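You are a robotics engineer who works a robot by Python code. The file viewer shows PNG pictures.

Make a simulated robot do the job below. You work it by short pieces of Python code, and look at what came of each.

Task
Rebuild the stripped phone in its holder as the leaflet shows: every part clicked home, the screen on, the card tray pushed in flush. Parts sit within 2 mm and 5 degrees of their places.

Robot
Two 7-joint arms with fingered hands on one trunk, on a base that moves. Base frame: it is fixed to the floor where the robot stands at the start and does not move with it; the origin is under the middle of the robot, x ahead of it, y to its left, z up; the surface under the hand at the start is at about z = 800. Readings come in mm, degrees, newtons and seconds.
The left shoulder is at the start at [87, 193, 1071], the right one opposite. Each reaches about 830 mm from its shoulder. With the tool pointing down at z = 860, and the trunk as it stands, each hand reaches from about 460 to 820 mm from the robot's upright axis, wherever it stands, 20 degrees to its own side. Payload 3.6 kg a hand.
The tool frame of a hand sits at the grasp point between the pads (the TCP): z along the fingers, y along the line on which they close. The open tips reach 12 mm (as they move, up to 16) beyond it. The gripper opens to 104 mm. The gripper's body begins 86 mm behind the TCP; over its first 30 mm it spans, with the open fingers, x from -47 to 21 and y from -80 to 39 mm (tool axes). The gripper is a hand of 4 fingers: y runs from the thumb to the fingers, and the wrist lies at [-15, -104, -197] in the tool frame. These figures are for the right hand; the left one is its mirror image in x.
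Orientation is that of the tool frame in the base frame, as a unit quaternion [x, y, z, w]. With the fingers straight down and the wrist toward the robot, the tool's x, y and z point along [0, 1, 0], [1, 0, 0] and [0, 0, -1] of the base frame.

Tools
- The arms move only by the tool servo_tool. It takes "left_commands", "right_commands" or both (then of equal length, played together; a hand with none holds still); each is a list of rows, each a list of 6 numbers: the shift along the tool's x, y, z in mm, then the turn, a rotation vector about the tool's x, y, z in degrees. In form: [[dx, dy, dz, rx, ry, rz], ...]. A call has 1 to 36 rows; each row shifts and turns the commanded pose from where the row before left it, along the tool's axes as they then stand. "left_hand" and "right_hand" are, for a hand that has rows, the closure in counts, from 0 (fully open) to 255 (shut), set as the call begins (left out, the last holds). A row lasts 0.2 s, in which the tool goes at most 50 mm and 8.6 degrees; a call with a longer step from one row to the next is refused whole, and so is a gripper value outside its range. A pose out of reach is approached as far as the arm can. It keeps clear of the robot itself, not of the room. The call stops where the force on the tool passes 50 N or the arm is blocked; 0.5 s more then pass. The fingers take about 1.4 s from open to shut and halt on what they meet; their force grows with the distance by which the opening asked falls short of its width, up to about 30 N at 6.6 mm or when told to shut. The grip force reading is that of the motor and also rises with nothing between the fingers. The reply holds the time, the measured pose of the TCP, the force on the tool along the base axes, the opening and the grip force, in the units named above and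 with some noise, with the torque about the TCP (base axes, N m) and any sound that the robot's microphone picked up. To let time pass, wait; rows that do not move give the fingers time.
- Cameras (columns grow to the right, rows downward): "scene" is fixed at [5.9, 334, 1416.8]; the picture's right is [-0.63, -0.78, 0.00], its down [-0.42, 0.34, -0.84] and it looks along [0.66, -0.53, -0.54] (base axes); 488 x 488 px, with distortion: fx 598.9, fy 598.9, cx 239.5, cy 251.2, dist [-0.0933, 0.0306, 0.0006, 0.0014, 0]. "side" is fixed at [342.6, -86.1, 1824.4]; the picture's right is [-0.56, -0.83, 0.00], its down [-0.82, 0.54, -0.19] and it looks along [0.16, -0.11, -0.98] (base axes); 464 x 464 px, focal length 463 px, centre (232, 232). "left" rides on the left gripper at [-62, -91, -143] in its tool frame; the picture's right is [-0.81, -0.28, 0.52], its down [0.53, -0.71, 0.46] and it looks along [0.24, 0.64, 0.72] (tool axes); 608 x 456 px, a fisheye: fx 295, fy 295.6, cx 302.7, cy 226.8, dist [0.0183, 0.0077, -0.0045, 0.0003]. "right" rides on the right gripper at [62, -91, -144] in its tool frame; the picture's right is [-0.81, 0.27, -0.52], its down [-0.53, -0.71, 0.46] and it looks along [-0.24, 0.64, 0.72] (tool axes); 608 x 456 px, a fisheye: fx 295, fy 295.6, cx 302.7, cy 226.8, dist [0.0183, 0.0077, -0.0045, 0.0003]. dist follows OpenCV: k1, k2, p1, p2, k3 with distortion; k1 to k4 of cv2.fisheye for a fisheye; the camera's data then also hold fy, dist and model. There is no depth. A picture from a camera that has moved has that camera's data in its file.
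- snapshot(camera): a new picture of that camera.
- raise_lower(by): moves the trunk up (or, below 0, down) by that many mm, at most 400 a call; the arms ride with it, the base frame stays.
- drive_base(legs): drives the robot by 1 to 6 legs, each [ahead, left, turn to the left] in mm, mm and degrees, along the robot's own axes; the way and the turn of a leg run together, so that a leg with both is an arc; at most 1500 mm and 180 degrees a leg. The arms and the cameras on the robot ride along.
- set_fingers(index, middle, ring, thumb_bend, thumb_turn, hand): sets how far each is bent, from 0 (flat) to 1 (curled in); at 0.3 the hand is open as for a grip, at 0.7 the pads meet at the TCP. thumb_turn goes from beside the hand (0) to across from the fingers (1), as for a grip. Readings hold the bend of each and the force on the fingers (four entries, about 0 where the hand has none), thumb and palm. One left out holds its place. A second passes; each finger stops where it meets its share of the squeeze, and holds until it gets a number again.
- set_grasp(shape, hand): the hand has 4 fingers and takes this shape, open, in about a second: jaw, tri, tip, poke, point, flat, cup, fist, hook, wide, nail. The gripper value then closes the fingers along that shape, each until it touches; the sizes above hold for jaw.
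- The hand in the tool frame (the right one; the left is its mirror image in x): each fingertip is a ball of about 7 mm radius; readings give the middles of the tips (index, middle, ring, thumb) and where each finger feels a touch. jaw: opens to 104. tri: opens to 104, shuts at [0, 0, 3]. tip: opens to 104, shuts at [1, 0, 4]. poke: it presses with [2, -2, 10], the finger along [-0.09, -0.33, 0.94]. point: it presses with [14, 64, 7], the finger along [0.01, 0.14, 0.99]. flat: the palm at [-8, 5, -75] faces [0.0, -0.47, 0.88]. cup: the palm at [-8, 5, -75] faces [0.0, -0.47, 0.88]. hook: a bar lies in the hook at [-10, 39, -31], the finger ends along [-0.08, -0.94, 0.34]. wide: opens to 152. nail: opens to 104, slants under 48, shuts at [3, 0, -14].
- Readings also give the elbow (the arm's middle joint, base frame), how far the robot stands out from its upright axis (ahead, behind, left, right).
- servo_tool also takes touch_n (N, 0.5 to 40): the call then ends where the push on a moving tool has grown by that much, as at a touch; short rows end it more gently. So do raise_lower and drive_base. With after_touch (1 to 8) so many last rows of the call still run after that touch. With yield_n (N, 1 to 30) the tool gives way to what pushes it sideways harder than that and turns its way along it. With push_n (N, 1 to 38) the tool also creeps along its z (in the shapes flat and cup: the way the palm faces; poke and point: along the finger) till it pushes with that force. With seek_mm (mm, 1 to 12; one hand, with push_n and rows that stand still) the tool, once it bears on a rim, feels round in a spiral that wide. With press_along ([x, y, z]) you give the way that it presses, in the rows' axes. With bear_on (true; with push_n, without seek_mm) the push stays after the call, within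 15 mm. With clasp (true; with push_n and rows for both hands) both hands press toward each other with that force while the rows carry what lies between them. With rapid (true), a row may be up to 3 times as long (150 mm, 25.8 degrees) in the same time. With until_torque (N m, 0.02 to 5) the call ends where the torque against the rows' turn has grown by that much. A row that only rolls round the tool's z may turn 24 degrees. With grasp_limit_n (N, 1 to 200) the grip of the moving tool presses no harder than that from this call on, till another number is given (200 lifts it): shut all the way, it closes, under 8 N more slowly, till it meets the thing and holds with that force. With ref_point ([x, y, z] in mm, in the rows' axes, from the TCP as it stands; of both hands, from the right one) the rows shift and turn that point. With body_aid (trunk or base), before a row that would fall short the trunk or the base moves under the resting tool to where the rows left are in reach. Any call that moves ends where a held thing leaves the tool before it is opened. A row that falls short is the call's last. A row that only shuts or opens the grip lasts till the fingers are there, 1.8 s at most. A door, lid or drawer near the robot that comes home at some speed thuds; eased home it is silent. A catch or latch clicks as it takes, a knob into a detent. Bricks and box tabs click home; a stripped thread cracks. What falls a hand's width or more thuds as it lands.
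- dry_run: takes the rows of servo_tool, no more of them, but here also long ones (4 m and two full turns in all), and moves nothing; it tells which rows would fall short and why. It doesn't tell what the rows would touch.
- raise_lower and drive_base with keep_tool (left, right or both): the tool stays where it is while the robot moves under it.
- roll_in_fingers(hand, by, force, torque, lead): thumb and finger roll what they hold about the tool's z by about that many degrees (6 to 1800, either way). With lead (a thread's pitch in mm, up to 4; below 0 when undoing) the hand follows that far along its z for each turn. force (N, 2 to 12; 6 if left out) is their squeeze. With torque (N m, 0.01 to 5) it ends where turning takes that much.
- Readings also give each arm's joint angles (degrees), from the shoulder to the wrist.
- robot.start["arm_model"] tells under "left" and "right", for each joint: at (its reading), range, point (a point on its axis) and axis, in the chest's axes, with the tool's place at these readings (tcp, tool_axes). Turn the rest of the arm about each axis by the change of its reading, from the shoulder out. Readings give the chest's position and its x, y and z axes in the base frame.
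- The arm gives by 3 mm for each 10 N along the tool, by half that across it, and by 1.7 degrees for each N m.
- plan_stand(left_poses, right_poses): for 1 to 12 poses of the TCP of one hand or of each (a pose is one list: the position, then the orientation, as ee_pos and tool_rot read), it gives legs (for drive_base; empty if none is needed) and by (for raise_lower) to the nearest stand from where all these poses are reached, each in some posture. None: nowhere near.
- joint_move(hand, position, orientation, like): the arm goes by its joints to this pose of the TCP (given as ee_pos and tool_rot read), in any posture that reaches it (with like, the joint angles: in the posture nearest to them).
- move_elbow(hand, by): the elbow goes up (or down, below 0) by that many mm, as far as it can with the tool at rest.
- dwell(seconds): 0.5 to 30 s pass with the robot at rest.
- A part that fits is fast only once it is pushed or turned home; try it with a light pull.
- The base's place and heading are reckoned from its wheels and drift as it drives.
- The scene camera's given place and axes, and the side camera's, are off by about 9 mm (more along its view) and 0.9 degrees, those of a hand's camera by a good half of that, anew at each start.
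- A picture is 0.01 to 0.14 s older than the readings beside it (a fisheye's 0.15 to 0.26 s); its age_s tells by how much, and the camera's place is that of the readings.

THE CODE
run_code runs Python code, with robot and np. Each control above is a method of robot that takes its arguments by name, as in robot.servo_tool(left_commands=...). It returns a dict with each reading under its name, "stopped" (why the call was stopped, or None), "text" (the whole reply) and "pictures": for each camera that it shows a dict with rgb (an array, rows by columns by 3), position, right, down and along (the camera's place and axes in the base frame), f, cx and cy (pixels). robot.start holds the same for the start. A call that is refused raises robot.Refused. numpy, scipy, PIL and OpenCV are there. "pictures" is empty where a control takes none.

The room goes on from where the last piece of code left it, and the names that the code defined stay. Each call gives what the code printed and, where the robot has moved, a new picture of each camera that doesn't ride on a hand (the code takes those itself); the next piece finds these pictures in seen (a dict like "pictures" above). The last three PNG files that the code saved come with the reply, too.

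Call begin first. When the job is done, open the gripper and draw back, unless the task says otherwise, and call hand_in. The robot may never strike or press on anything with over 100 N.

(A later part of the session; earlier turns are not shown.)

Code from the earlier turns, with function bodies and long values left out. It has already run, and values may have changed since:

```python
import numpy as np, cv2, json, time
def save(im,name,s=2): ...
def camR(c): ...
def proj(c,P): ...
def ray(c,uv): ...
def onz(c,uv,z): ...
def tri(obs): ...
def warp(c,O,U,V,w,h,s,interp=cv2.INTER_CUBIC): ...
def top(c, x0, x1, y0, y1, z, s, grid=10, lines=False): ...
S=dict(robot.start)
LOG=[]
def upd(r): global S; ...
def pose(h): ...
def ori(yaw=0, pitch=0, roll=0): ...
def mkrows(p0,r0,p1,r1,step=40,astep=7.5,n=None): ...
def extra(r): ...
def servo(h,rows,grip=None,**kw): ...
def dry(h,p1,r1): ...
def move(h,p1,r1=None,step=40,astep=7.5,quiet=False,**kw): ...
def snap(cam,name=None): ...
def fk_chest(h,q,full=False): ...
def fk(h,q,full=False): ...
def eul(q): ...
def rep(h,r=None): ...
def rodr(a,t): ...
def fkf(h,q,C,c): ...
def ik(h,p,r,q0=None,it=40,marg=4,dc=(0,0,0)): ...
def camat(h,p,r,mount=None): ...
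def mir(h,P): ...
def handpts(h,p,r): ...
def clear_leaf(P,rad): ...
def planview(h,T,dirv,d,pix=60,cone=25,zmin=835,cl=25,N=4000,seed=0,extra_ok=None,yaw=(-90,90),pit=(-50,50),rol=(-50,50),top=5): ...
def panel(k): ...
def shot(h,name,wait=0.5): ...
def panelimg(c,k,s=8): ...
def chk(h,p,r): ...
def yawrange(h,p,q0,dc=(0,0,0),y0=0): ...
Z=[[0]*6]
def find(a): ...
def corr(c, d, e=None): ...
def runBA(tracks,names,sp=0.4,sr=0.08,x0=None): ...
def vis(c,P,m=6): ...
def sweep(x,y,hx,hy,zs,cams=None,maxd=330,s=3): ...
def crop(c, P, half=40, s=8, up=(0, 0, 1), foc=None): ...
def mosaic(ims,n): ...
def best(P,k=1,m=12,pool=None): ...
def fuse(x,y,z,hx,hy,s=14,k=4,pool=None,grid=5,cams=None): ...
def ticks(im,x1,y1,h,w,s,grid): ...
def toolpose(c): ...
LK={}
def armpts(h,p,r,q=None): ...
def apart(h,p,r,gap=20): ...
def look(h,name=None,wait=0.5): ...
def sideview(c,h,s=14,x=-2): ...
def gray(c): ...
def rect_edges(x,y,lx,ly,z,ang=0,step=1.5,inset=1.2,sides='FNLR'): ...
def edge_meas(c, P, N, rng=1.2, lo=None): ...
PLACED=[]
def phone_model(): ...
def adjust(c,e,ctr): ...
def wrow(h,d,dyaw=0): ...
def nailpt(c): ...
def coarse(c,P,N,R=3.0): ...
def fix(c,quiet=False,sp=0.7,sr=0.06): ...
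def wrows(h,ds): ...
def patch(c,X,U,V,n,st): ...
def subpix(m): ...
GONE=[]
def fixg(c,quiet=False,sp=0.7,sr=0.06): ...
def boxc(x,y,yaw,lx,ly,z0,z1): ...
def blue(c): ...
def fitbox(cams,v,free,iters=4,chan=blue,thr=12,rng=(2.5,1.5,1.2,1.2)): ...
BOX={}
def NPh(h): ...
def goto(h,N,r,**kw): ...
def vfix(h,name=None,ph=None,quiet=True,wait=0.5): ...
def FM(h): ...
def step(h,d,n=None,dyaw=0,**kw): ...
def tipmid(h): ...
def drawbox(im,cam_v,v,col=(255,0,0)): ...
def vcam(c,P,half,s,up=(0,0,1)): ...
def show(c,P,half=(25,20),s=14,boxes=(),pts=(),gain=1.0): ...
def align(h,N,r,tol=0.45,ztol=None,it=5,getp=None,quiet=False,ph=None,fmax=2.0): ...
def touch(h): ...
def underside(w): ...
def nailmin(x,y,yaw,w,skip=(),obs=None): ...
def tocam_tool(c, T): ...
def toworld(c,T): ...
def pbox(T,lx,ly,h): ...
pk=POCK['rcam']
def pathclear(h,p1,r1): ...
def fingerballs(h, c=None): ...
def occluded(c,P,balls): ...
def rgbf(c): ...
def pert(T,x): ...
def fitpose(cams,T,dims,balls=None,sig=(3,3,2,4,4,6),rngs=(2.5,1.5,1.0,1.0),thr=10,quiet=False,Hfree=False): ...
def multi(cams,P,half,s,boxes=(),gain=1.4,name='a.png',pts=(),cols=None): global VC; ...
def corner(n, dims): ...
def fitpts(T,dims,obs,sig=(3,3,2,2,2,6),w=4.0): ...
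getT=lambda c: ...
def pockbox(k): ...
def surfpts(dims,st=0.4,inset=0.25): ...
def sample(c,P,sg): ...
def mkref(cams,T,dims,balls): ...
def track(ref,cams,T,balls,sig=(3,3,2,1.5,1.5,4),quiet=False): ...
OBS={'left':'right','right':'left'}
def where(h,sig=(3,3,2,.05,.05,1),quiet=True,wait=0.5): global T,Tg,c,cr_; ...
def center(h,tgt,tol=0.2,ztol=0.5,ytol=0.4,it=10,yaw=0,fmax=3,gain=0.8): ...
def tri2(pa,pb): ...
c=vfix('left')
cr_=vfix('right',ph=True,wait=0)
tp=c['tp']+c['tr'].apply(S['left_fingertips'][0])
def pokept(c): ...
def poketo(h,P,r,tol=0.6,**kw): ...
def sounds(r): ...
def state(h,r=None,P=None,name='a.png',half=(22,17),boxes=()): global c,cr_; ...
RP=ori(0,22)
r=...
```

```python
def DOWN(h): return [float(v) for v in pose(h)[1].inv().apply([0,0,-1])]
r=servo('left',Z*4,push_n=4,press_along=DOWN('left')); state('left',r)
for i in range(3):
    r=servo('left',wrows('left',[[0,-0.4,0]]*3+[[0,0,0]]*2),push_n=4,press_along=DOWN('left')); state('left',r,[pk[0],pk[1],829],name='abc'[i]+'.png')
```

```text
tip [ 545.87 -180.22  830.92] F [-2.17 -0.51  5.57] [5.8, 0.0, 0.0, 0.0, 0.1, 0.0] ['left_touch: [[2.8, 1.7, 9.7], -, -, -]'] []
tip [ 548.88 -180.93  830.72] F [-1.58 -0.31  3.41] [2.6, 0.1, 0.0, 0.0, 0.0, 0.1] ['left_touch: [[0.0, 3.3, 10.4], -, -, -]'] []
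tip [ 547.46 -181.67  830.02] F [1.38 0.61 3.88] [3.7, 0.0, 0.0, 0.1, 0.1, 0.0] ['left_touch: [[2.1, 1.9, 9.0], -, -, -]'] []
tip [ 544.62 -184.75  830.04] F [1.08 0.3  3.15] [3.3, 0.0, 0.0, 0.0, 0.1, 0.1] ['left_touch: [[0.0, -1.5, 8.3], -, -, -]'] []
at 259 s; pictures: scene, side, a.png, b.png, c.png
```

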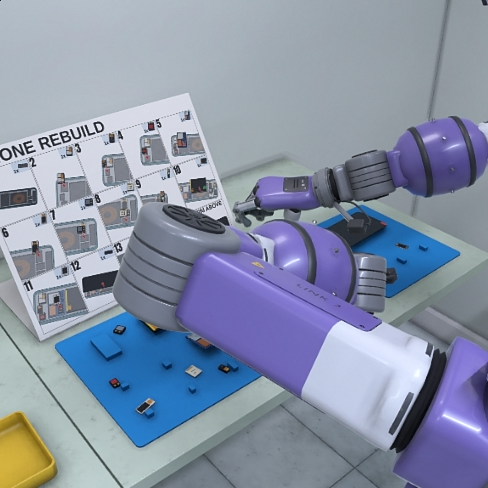

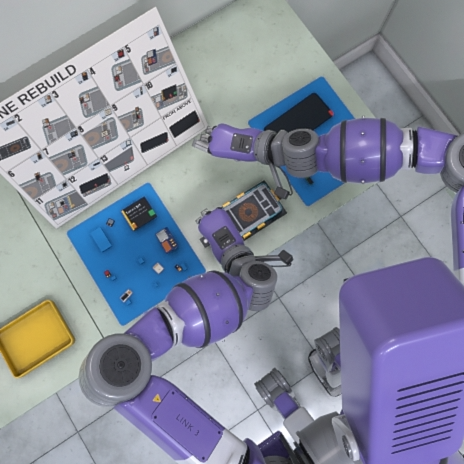

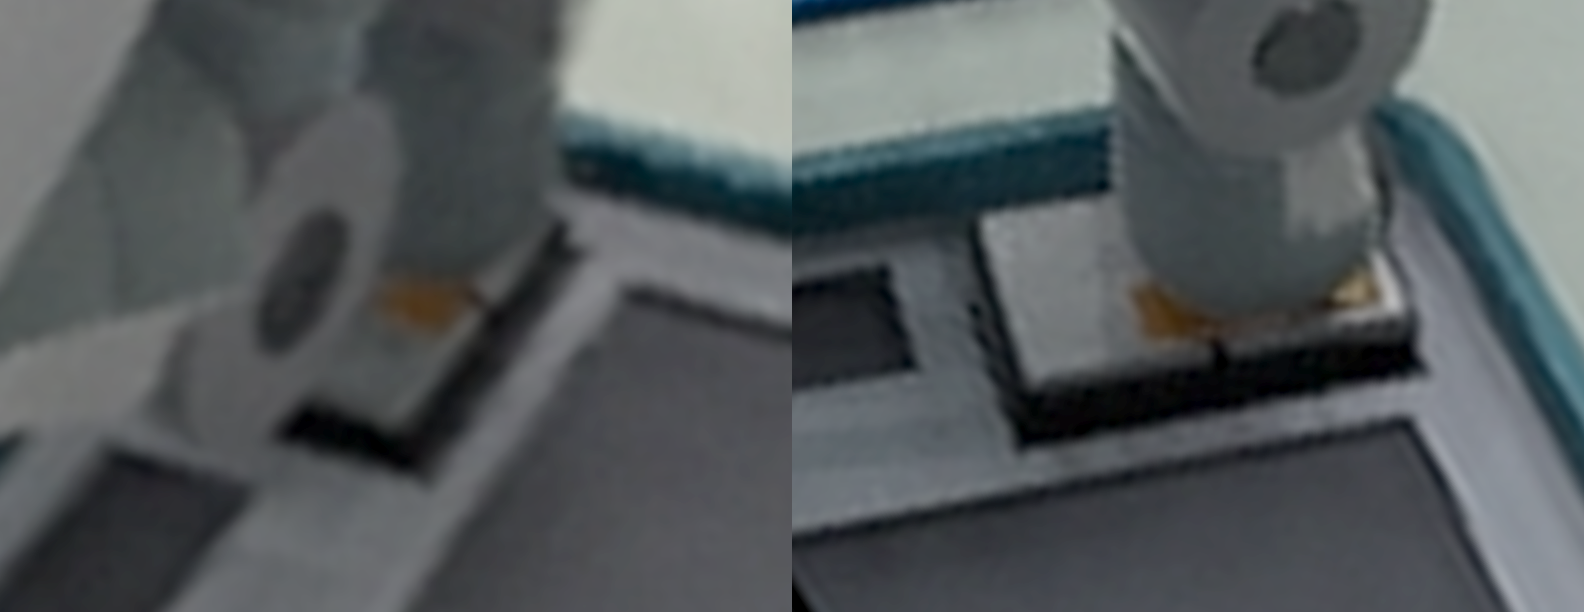

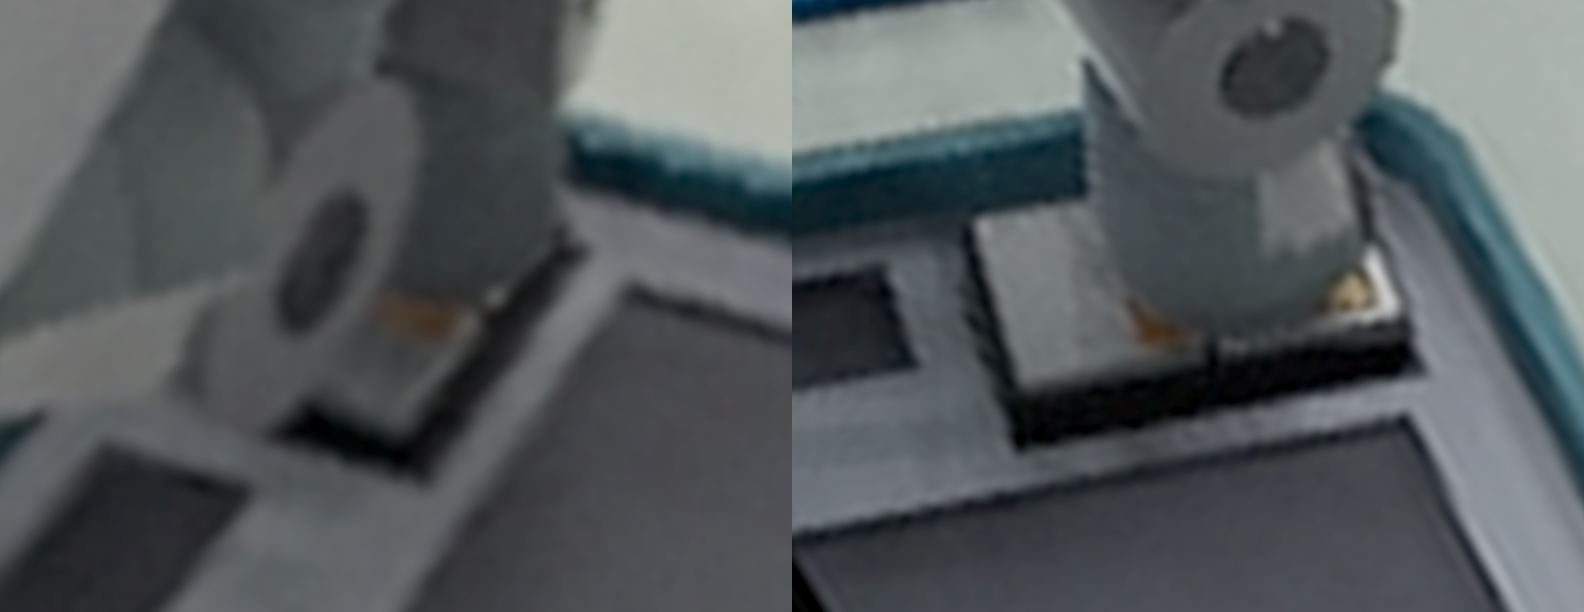

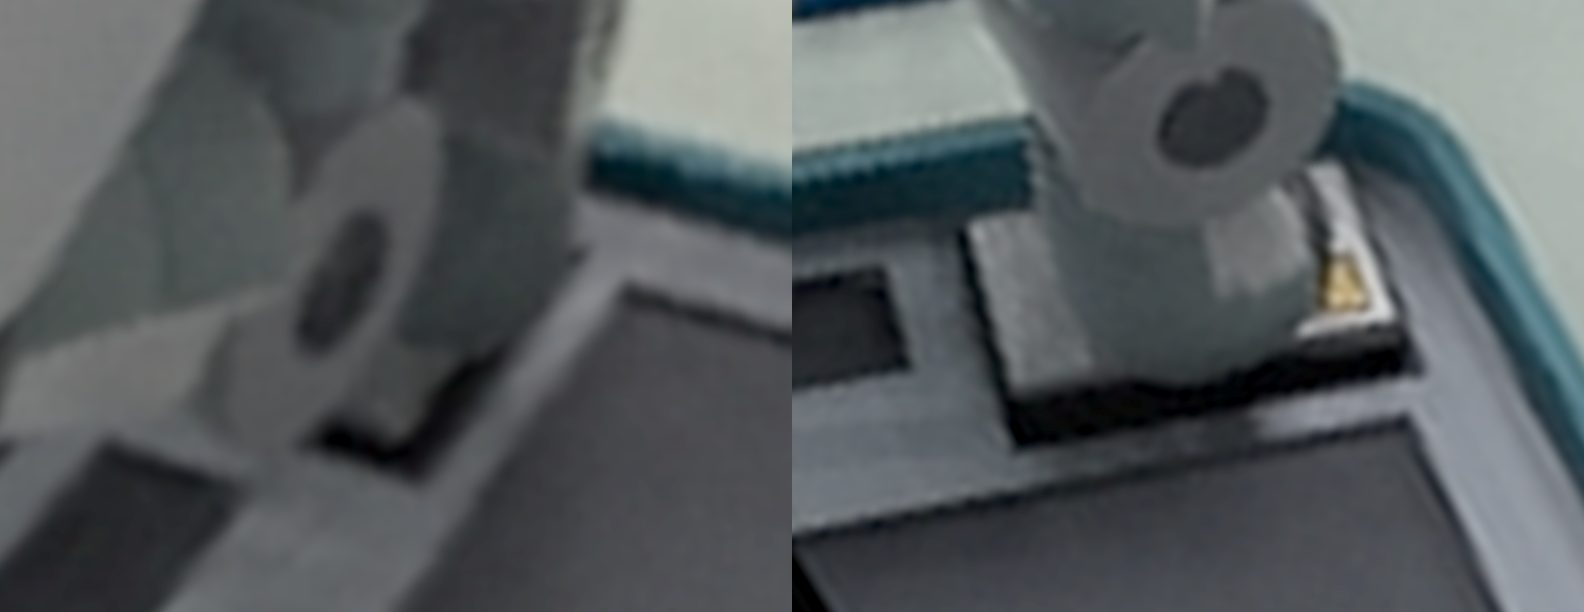

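```python
step('left',[0,0,20])
move('left',[590,-135,855],ori(0))
c=vfix('left',quiet=False); cr_=vfix('right',ph=True,wait=0)
save(np.hstack([fuse(543,-182,z,20,18,20,cams=[x]) for x,z in((c,831),(cr_,831))]),'b.png',1)
multi([c,cr_],[pk[0],pk[1],829],(18,15),22,gain=1.2)
```

```text
left t 261.2 p [ 589.3 -137.6  855.2] ypr [ 0.2 -0.2  0.1] F [1.0, 0.3, -0.1] w 0.0 g 0.1 stop None ["left joints allow a turn about the tool's z of: [140.0, -130.0]"]
fix left [-0.25  0.34 -0.24 -0.11 -0.    0.05] n 486 204 mad 0.037
at 262 s; pictures: scene, side, b.png, a.png
```

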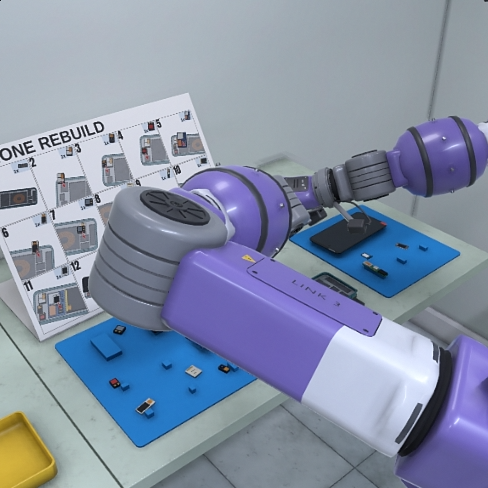

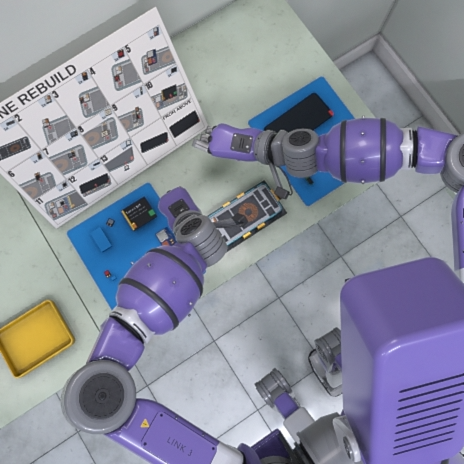

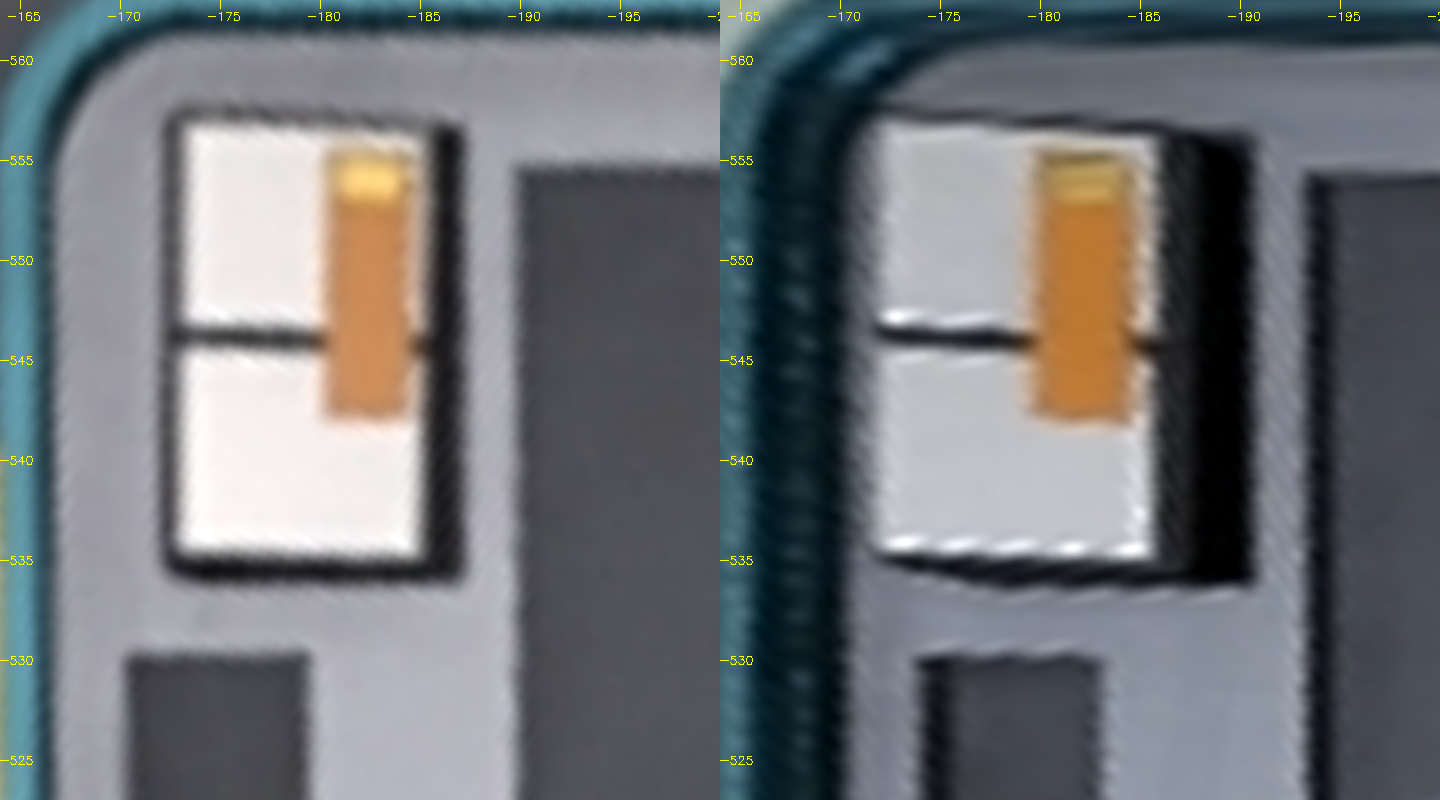

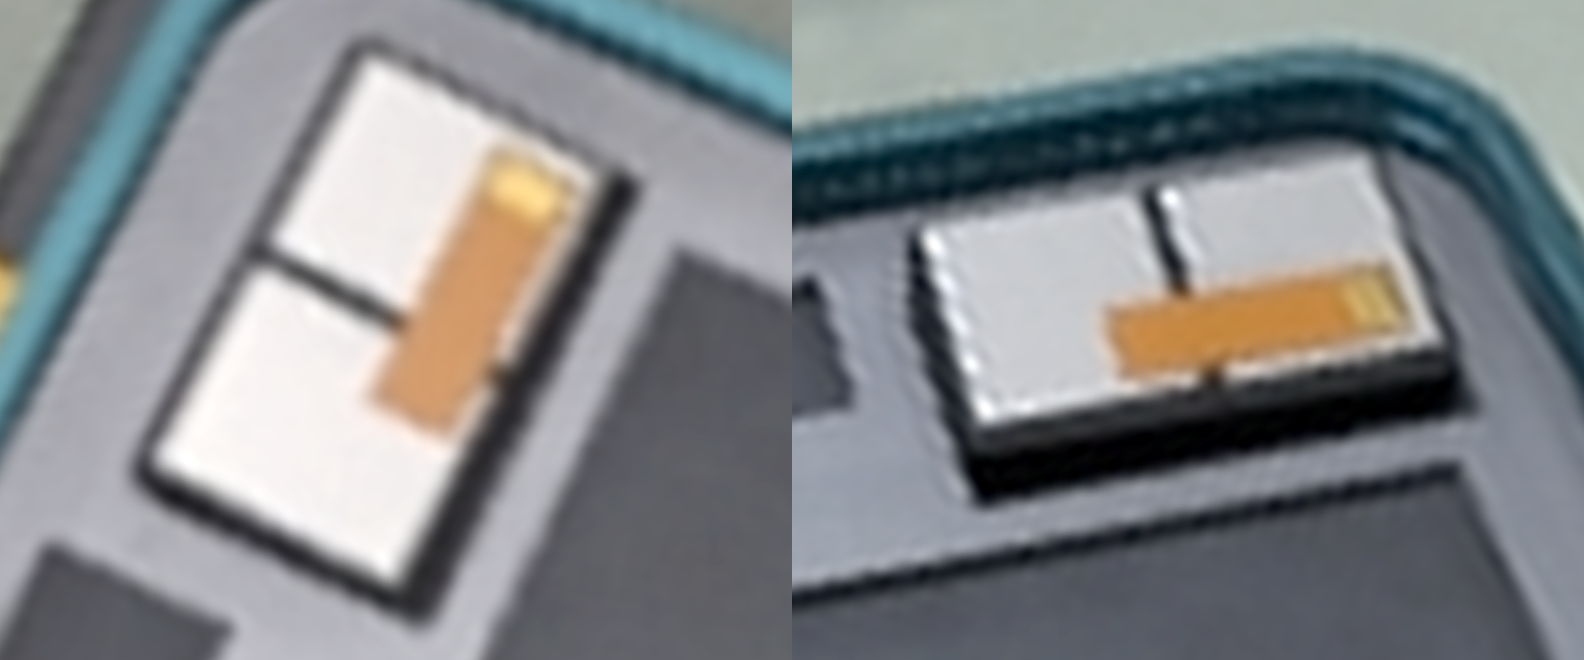

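```python
move('left',[548,-170,855],RP,quiet=True)
poketo('left',[546,-169,837],RP)
r=servo('left',wrows('left',[[0,0,-0.5]]*20),touch_n=1.5); state('left',r,[pk[0],pk[1]+3,829],name='a.png')
r=servo('left',wrows('left',[[0,-0.5,-0.25]]*3+[[0,-0.5,0]]*2+[[0,0,0]]*2)); state('left',r,[pk[0],pk[1]+3,829],name='b.png')
```

```text
align left 1 at [ 546.53 -168.96  837.72] err [-0.53 -0.04 -0.72] ypr [-0.17 22.03  0.02] F [ 0.13 -0.32 -0.28]
tip [ 548.77 -167.16  830.64] F [-0.24 -0.2   0.93] [0.7, 0.1, 0.1, 0.1, 0.0, 0.0] ['left_touch: [[-0.4, -1.0, 8.6], -, -, -]'] ["stopped in row 20 (left hand): the force on the tool changed by as much as was asked; the commanded pose now lies on the row's line, as far along as the tool got"]
tip [ 544.63 -168.82  829.32] F [0.55 0.15 2.24] [2.2, 0.1, 0.1, 0.0, 0.1, 0.0] ['left_touch: [[0.9, 1.0, 9.1], -, -, -]'] []
at 272 s; pictures: scene, side, a.png, b.png
```

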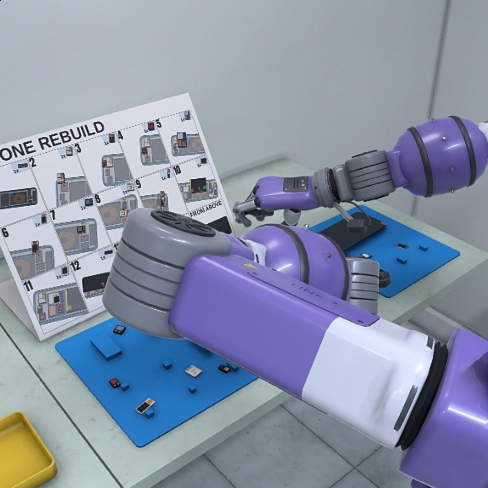

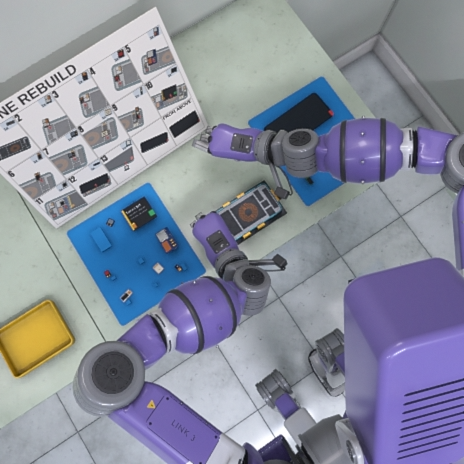

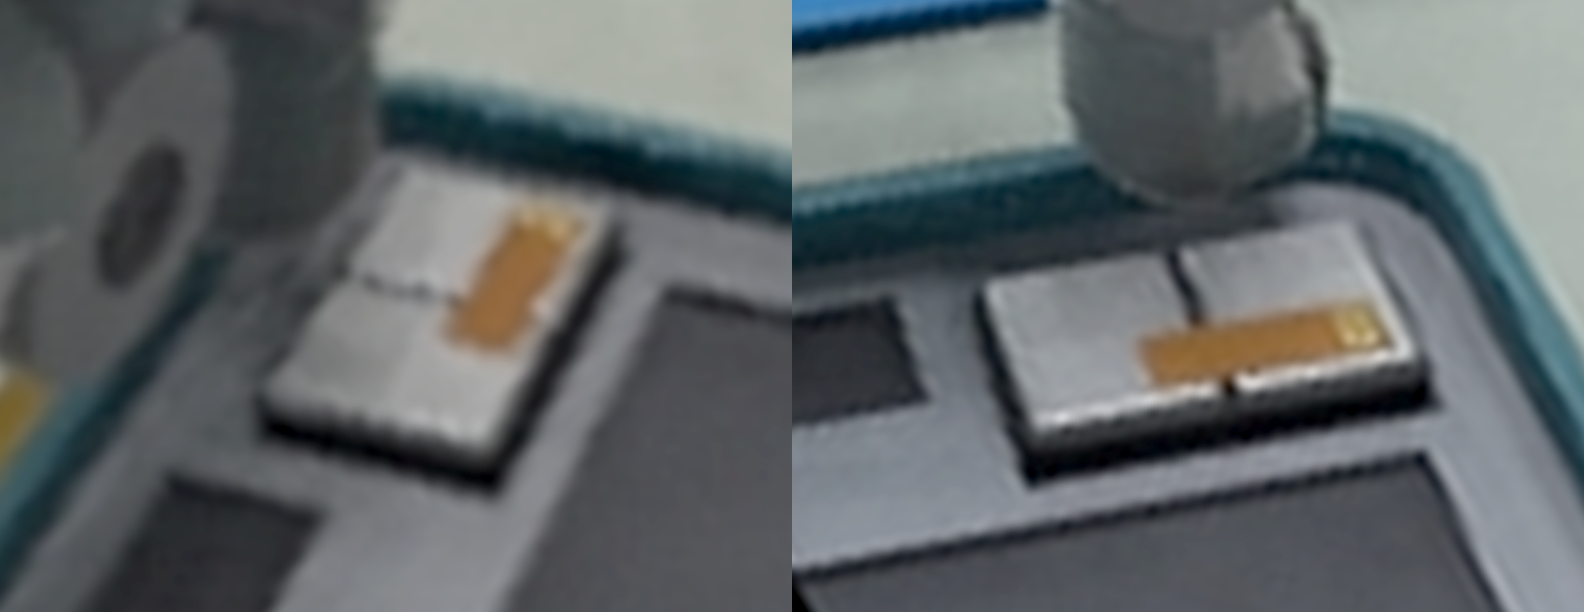

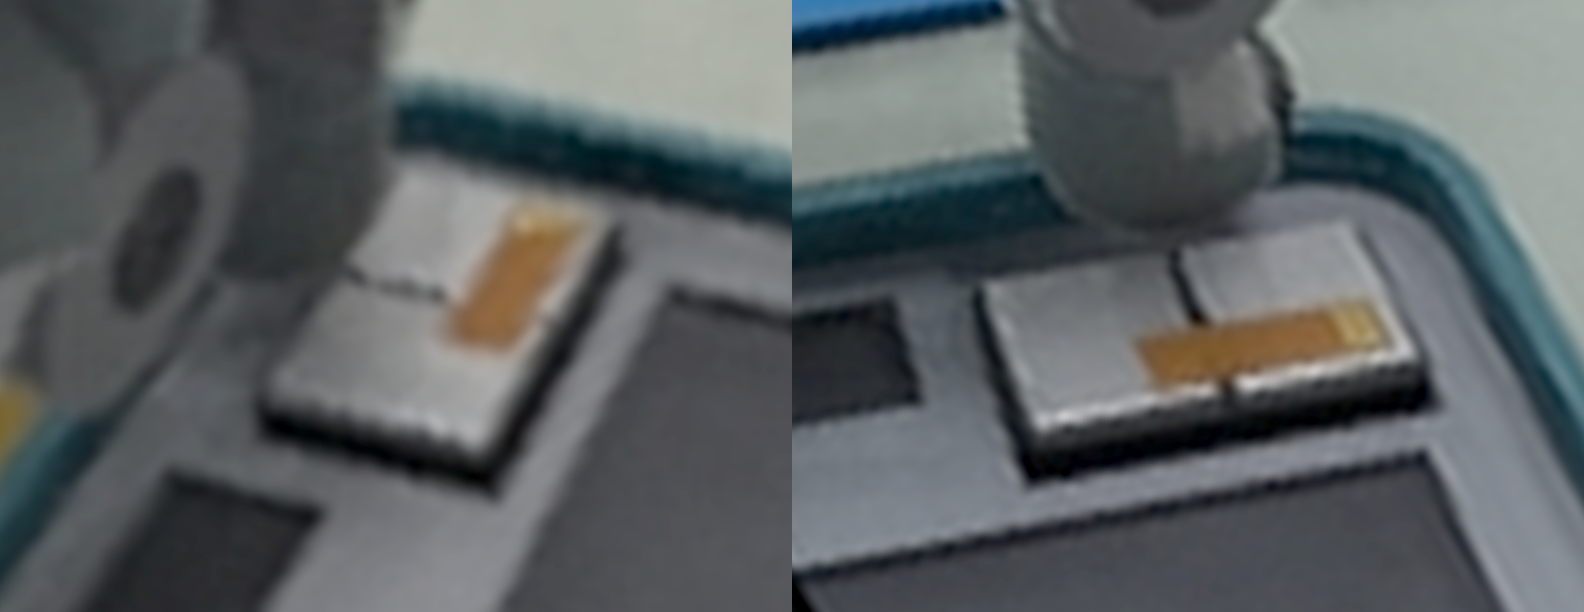

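```python
step('left',[0,0,7])
poketo('left',[546,-179.8,836],RP)
r=servo('left',wrows('left',[[0,0,-0.5]]*20),touch_n=1.5); state('left',r)
for f in(5,8,12,16):
    r=servo('left',Z*5,push_n=f,press_along=DOWN('left')); state('left',r,[pk[0],pk[1],829])
    if any('click' in l for l in sounds(r)): break
```

```text
align left 1 at [ 545.9  -179.32  836.33] err [ 0.1  -0.48 -0.33] ypr [-0.14 22.    0.04] F [-0.32 -0.01 -0.07]
tip [ 543.71 -180.29  829.5 ] F [ 0.29 -0.25  0.81] [0.7, 0.0, 0.0, 0.0, 0.0, 0.0] ['left_touch: [[-2.6, -2.7, 7.9], -, -, -]'] ['heard: snap', "stopped in row 17 (left hand): the force on the tool changed by as much as was asked; the commanded pose now lies on the row's line, as far along as the tool got"]
tip [ 545.15 -179.96  829.47] F [-1.45  0.35  5.14] [5.1, 0.1, 0.0, 0.0, 0.1, 0.0] ['left_touch: [[-3.9, 2.8, 11.2], -, -, -]'] []
tip [ 545.69 -179.94  829.64] F [-0.14  0.49  8.31] [7.9, 0.0, 0.1, 0.0, 0.0, 0.0] ['left_touch: [[-4.6, 4.0, 10.7], -, -, -]'] []
tip [ 545.99 -179.94  829.56] F [-0.98  1.72 12.63] [12.3, 0.1, 0.1, 0.0, 0.1, 0.0] ['left_touch: [[-5.4, 3.1, 10.8], -, -, -]'] []
tip [ 545.26 -180.06  828.38] F [-0.02  0.85 15.99] [15.7, 0.0, 0.1, 0.0, 0.0, 0.0] ['left_touch: [[-4.6, 2.6, 9.3], -, -, -]'] []
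at 287 s; pictures: scene, side, a.png
```

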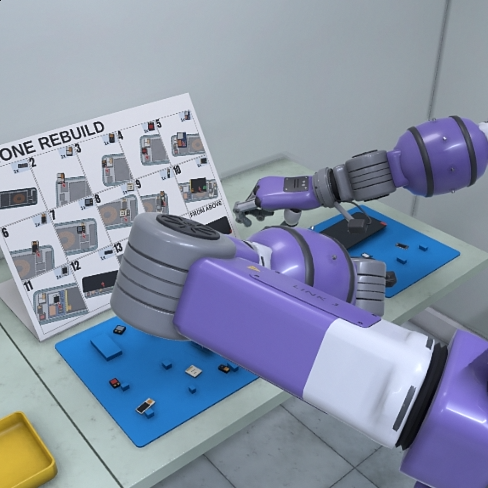

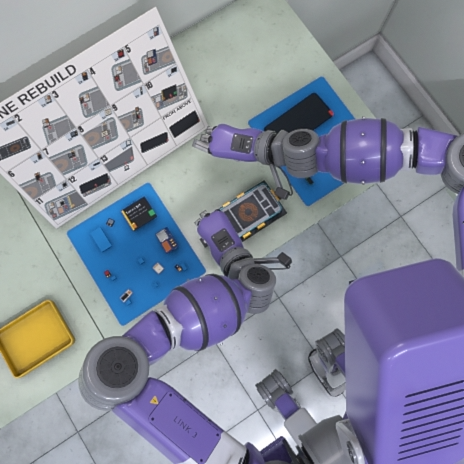

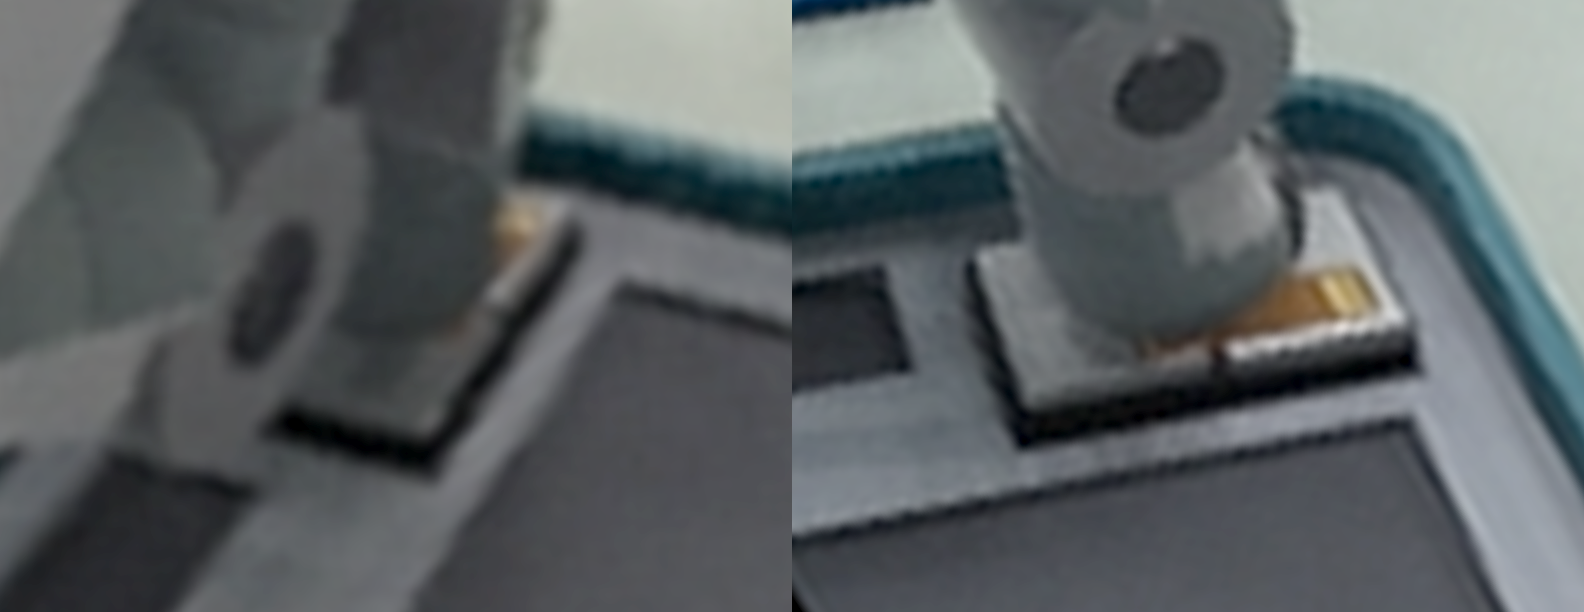

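```python
step('left',[0,0,25])
print([(l['time'],x) for l in LOG for x in l['text'].split('\n') if x.startswith('heard')])
PLACED.append('rcam'); del BOX['rcam']
b=BOX['fcam']; GONE.append(np.array([b[0],b[1],14]))
RP2=ori(0,28)
t=np.array(S['left_fingertips'][0]); print(pathclear('left',np.array([509,-59,860.])-RP2.apply(t),RP2),dry('left',np.array([509,-59,814.])-RP2.apply(t),RP2))
move('left',np.array([509,-59,860.])-RP2.apply(t),RP2)
poketo('left',[509,-59,816],RP2)
print(S['left_elbow'],fk('left',S['left_joint angles'],True)[2][3:])
r=servo('left',wrows('left',[[0,0,-0.5]]*24),touch_n=1.2); state('left',r)
ims=[show(c,[509,-55,806],(25,22),14,gain=1.3)]
r=servo('left',wrows('left',[[0,0.6,-0.15]]*5+[[0,0,0]]*2)); state('left',r)
ims.append(show(c,[509,-55,806],(25,22),14,gain=1.3)); save(np.hstack(ims),'a.png',1)
```

```text
[(278.7, 'heard: snap')]
(63, (158, 820), 'every row is in reach') every row is in reach
left fingertips at the last pose, as now bent (base frame): [[509.0, -60.0, 814.0], [481.0, -50.0, 856.0], [475.0, -34.0, 862.0], [485.0, -65.0, 851.0]]
left t 288.9 p [504.4 -59.2 863.2] ypr [-0.1 28.2  0.4] F [-0.6, 0.3, 0.2] w 0.0 g 0.1 stop None ["left joints allow a turn about the tool's z of: [60.0, -70.0]"]
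align left 3 at [508.51 -58.84 816.15] err [ 0.49 -0.16 -0.15] ypr [-0.02 28.06  0.38] F [ 0.22 -0.16 -0.01]
[302.3, 220.6, 1066.4] [[ 301.21  219.96 1068.48]
 [ 325.78  138.01 1023.52]
 [ 320.82  -43.53  950.19]
 [ 370.74  -43.2   927.05]]
tip [507.73 -58.84 807.07] F [ 0.18 -0.16  1.1 ] [1.1, 0.0, 0.0, 0.0, 0.1, 0.0] ['left_touch: [[-3.0, -3.3, 7.5], -, -, -]'] ["stopped in row 23 (left hand): the force on the tool changed by as much as was asked; the commanded pose now lies on the row's line, as far along as the tool got"]
tip [509.37 -55.04 806.72] F [ 0.47 -0.13  1.52] [1.1, 0.0, 0.0, 0.0, 0.0, 0.0] ['left_touch: [[-2.9, 0.2, 9.1], -, -, -]'] []
at 301 s; pictures: scene, side, a.png
```

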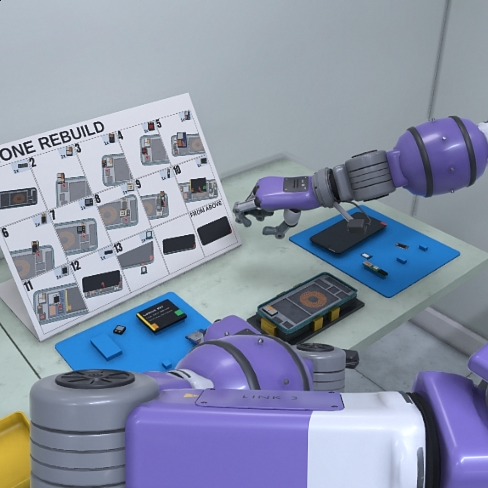

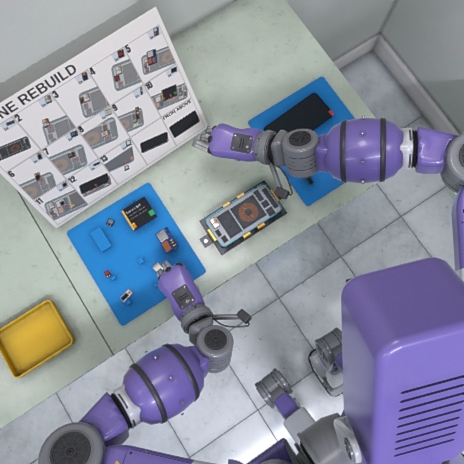

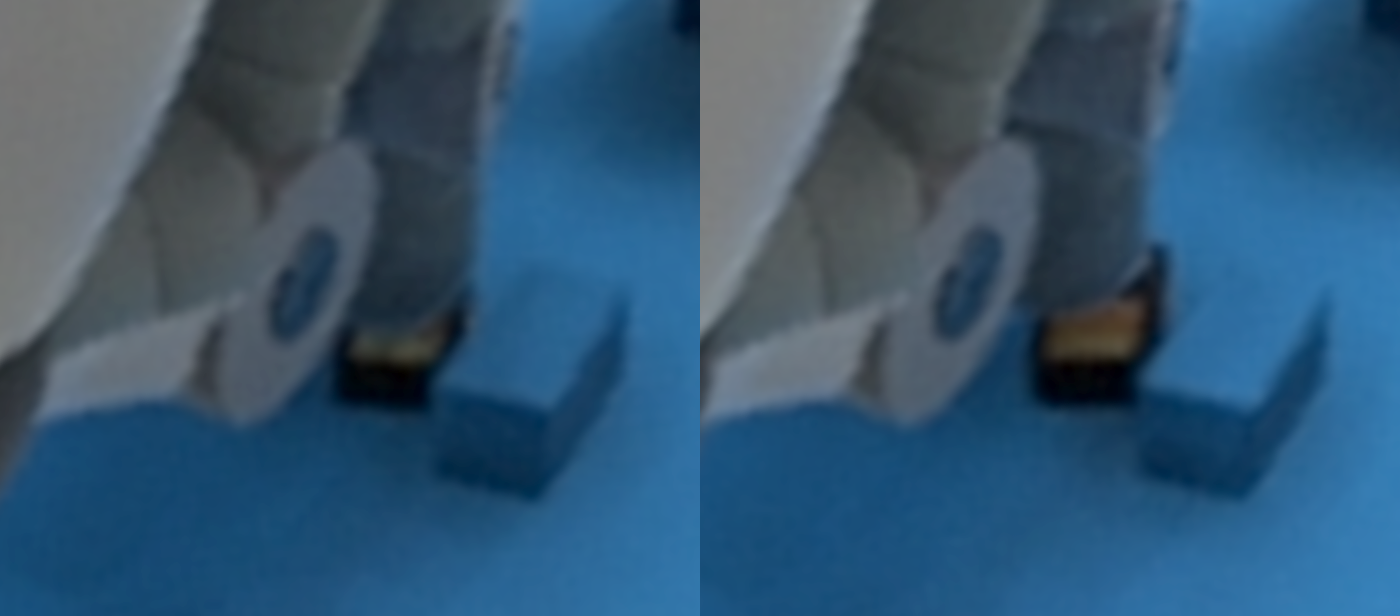

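```python
step('left',[0,0,15])
RP3=ori(0,8)
poketo('left',[526,-65.5,818],RP3)
c=align('left',[526,-65.5,804.8],RP3,tol=0.8,ztol=0.5,it=3,getp=pokept)
ims=[show(c,[509,-55,806],(25,22),10,gain=1.3)]
for d in([-6,3,0],[-5,3.5,0]):
    r=step('left',d,n=6,touch_n=3); state('left',r); ims.append(show(c,[509,-55,806],(25,22),10,gain=1.3))
save(np.hstack(ims),'a.png',1)
```

```text
align left 1 at [526.01 -65.56 818.27] err [-0.01  0.06 -0.27] ypr [0.18 7.94 0.05] F [0.55 0.06 0.05]
align left 2 at [526.7  -65.91 804.32] err [-0.7   0.41  0.48] ypr [0.19 7.93 0.03] F [-0.32 -0.3  -0.01]
tip [524.18 -63.65 803.47] F [0.   0.12 0.51] [0.5, 0.0, 0.0, 0.0, 0.0, 0.1] ['left_touch: [[-5.5, 5.3, 12.2], -, -, -]'] []
tip [516.46 -59.91 803.79] F [-0.23 -0.2  -0.15] [0.1, 0.0, 0.0, 0.1, 0.1, 0.1] [] []
at 313 s; pictures: scene, side, a.png
```

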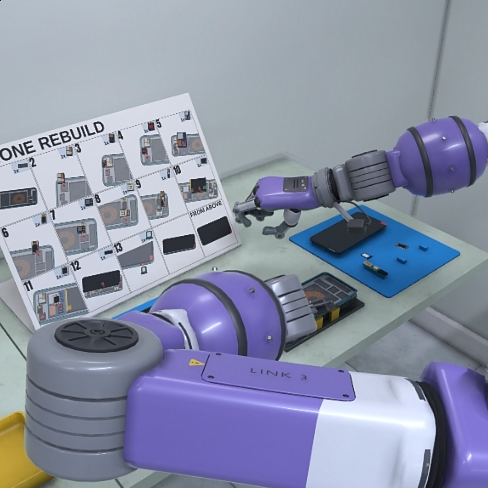

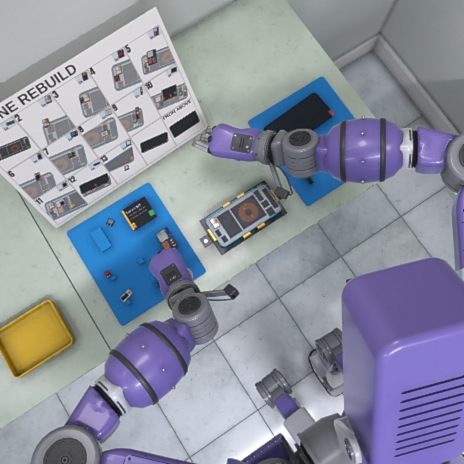

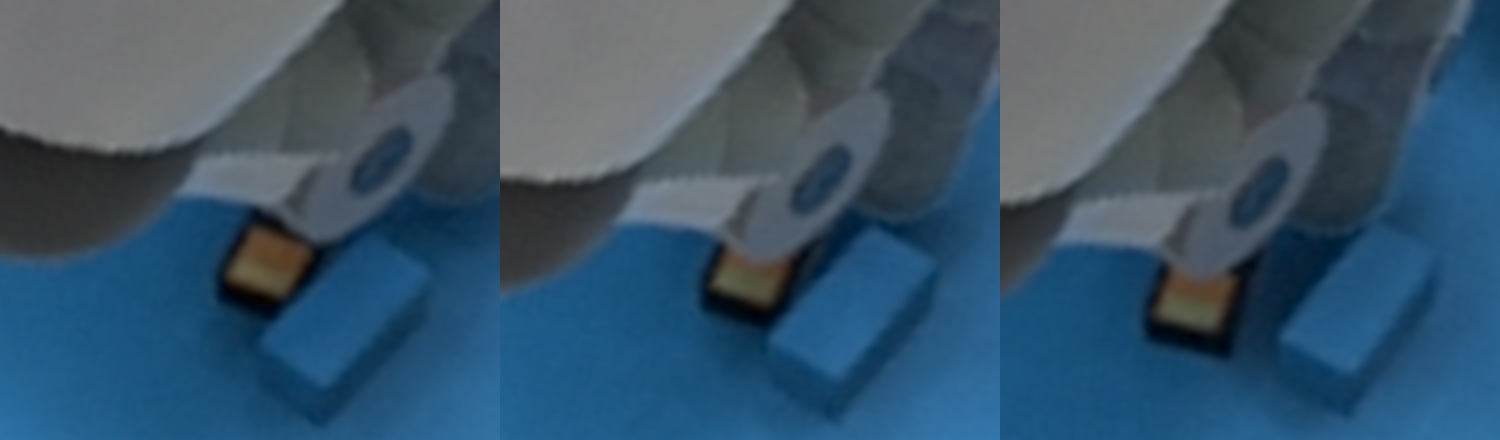

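```python
r=step('left',[-5,5,0.5],n=6,touch_n=3); state('left',r)
step('left',[3,-1,25])
move('left',[560,0,850],ori(20))
c=vfix('left',quiet=False); print(c['position'])
save(fuse(505,-45,807.3,40,45,12,cams=[c]),'a.png',1)
```

```text
tip [511.98 -55.78 803.8 ] F [-0.48  0.14 -0.13] [0.0, 0.0, 0.0, 0.1, 0.1, 0.0] [] []
left t 317.5 p [559.3   3.  850.3] ypr [19.8 -0.3 -0.4] F [-0.4, -0.2, 0.6] w 0.0 g 0.0 stop None ["left joints allow a turn about the tool's z of: [220.0, -110.0]"]
fixg left [-0.97 -0.54 -0.01 -0.01  0.05  0.04] n 78 med px 0.11
[500.96 -83.6  992.41]
at 318 s; pictures: scene, side, a.png
```

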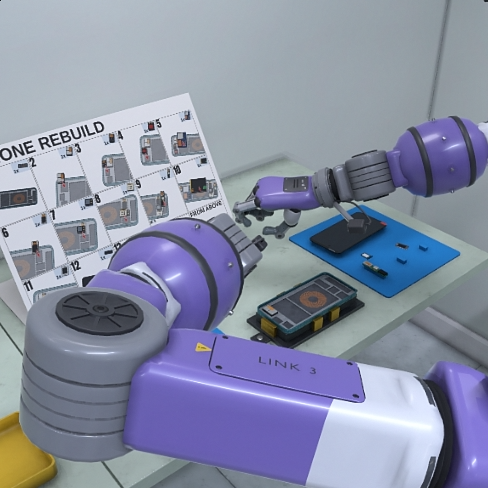

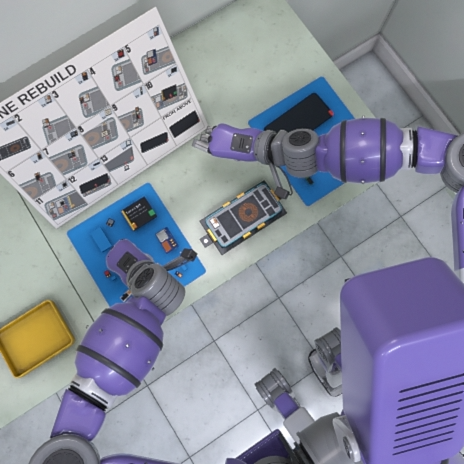

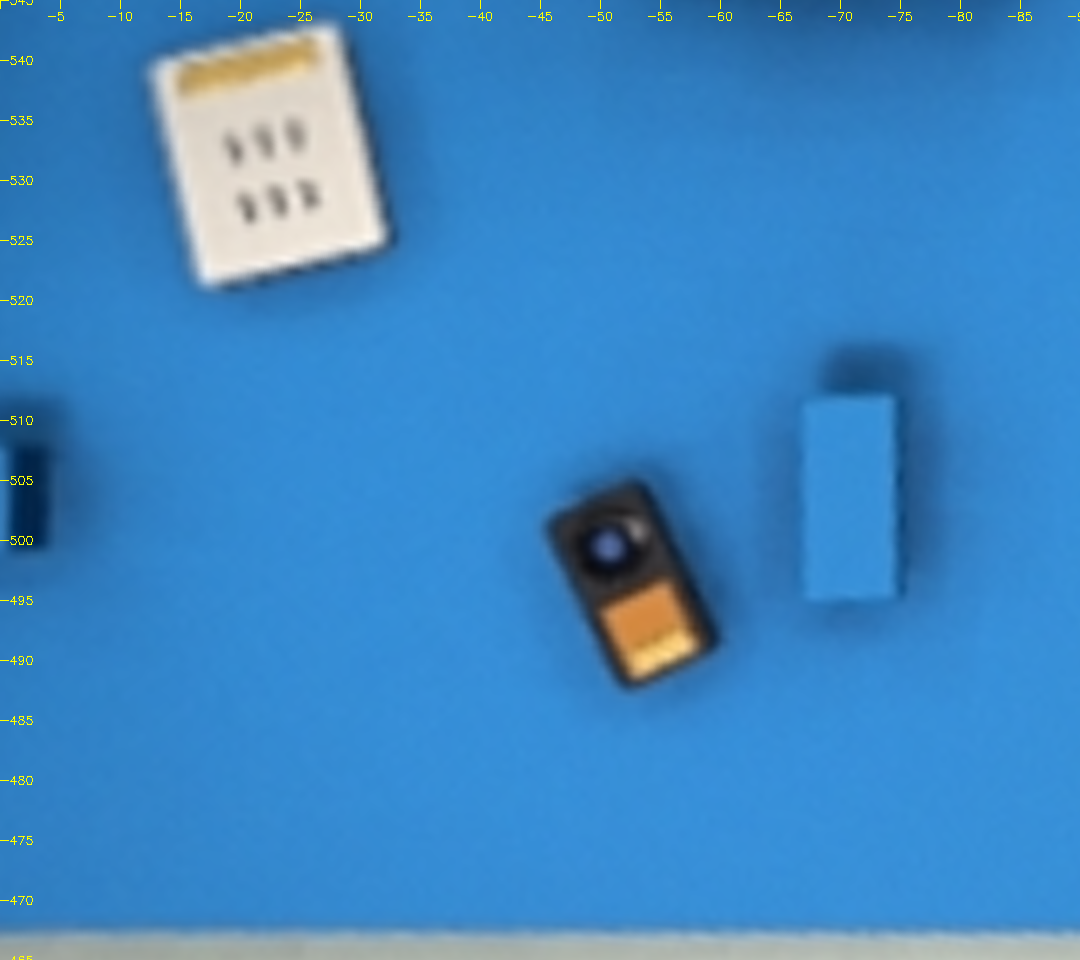

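```python
w,m,n=fitbox([c],(496.3,-52.7,207,15.8,8.6,803.8,807.1),[0,1,2]); print(w,m); BOX['fcam']=w; LK['fcam_top']=c
GONE.append(np.array([w[0],w[1],14]))
def gval(wd): return int(np.clip(np.interp(wd,[0,9.8,18.3,26.5,34.3,46.2,63.7,103.8],[255,230,210,190,170,140,100,0]),0,255))
def turnto(h,N,yaw,**kw):
    # go by yaw without wrap-around surprises
    global YAW
    y0=eul(pose(h)[1])[0]; p0=pose(h)[0]+pose(h)[1].apply(NPh(h))
    n=int(np.ceil(abs(yaw-y0)/120)) or 1
    for i in range(1,n+1): r=goto(h,p0+(np.array(N)-p0)*i/n,ori(y0+(yaw-y0)*i/n),**kw)
    return r
def around(h,key,yaw,wd,zn,off=(0,0),zhi=835):
    global c
    b=BOX[key]; N=np.array([b[0]+off[0],b[1]+off[1]]); r=ori(yaw)
    print('nailmin',nailmin(*N,yaw,wd,[key]))
    if S[h+'_shape']!='nail': upd(robot.set_grasp(shape='nail',hand=h))
    servo(h,Z*3,grip=gval(wd),grasp_limit_n=5)
    res=turnto(h,[*N,zhi],yaw)
    if res['stopped']: return
    goto(h,[*N,zn+11],r,quiet=True)
    N=N-r.apply([0,tipmid(h)[1],0])[:2]*0
    c=align(h,[*N,zn+8],r,tol=0.8,it=2)
    c=align(h,[*N,zn],r,tol=0.7,ztol=0.35)
    print(S[h+'_fingertips'],S[h+'_finger forces'],S[h+'_joint angles'])
    save(show(c,[b[0],b[1],807],(28,22),16,[(boxc(*b),(255,0,0))],gain=1.3),'a.png',1)
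move('left',[520,-20,860],ori(20),quiet=True)
print(dry('left',[500,-50,840],ori(-70)), yawrange('left',[496,-53,800],S['left_joint angles']))
around('left','fcam',w[2]-360,23,805.0)
```

```text
[496.54 -52.52 207.79  15.8    8.6  803.8  807.1 ] 0.1876780083743231
every row is in reach
left fingertips at the last pose, as now bent (base frame): [[497.0, -50.0, 836.0], [506.0, -42.0, 886.0], [520.0, -34.0, 894.0], [492.0, -48.0, 880.0]] ([-200, 95], array([ 137.,   50., -120.,  128.,   44.,  -66.,   93.]))
nailmin {'sim': np.float64(802.6)}
left t 325.0 p [509.8 -36.9 844.7] ypr [-66.2  -0.   -0.2] F [0.1, 0.6, -0.3] w 23.3 g 0.0 stop None ["left joints allow a turn about the tool's z of: [160.0, -190.0]"]
left t 327.8 p [498.1 -54.8 827.7] ypr [-152.3    0.3    0. ] F [0.2, 0.2, 0.4] w 23.3 g 0.1 stop None ["left joints allow a turn about the tool's z of: [80.0, -100.0]"]
align left 2 at [496.53 -52.96 813.02] err [ 0.01  0.44 -0.02] ypr [-151.74    0.31    0.03] F [ 0.1  -0.05 -0.13]
align left 1 at [496.08 -52.07 804.74] err [ 0.46 -0.45  0.26] ypr [-152.32    0.29   -0.01] F [-0.17 -0.02  0.24]
[[-3.3, 18.3, -14.2], [9.3, -4.1, -46.5], [24.8, -6.4, -55.0], [-3.0, -20.2, -14.6]] [0.0, 0.0, 0.0, 0.0, 0.0, 0.1] [124.2, 32.8, -103.3, 73.2, 127.8, -92.8, -115.6]
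at 335 s; pictures: scene, side, a.png
```

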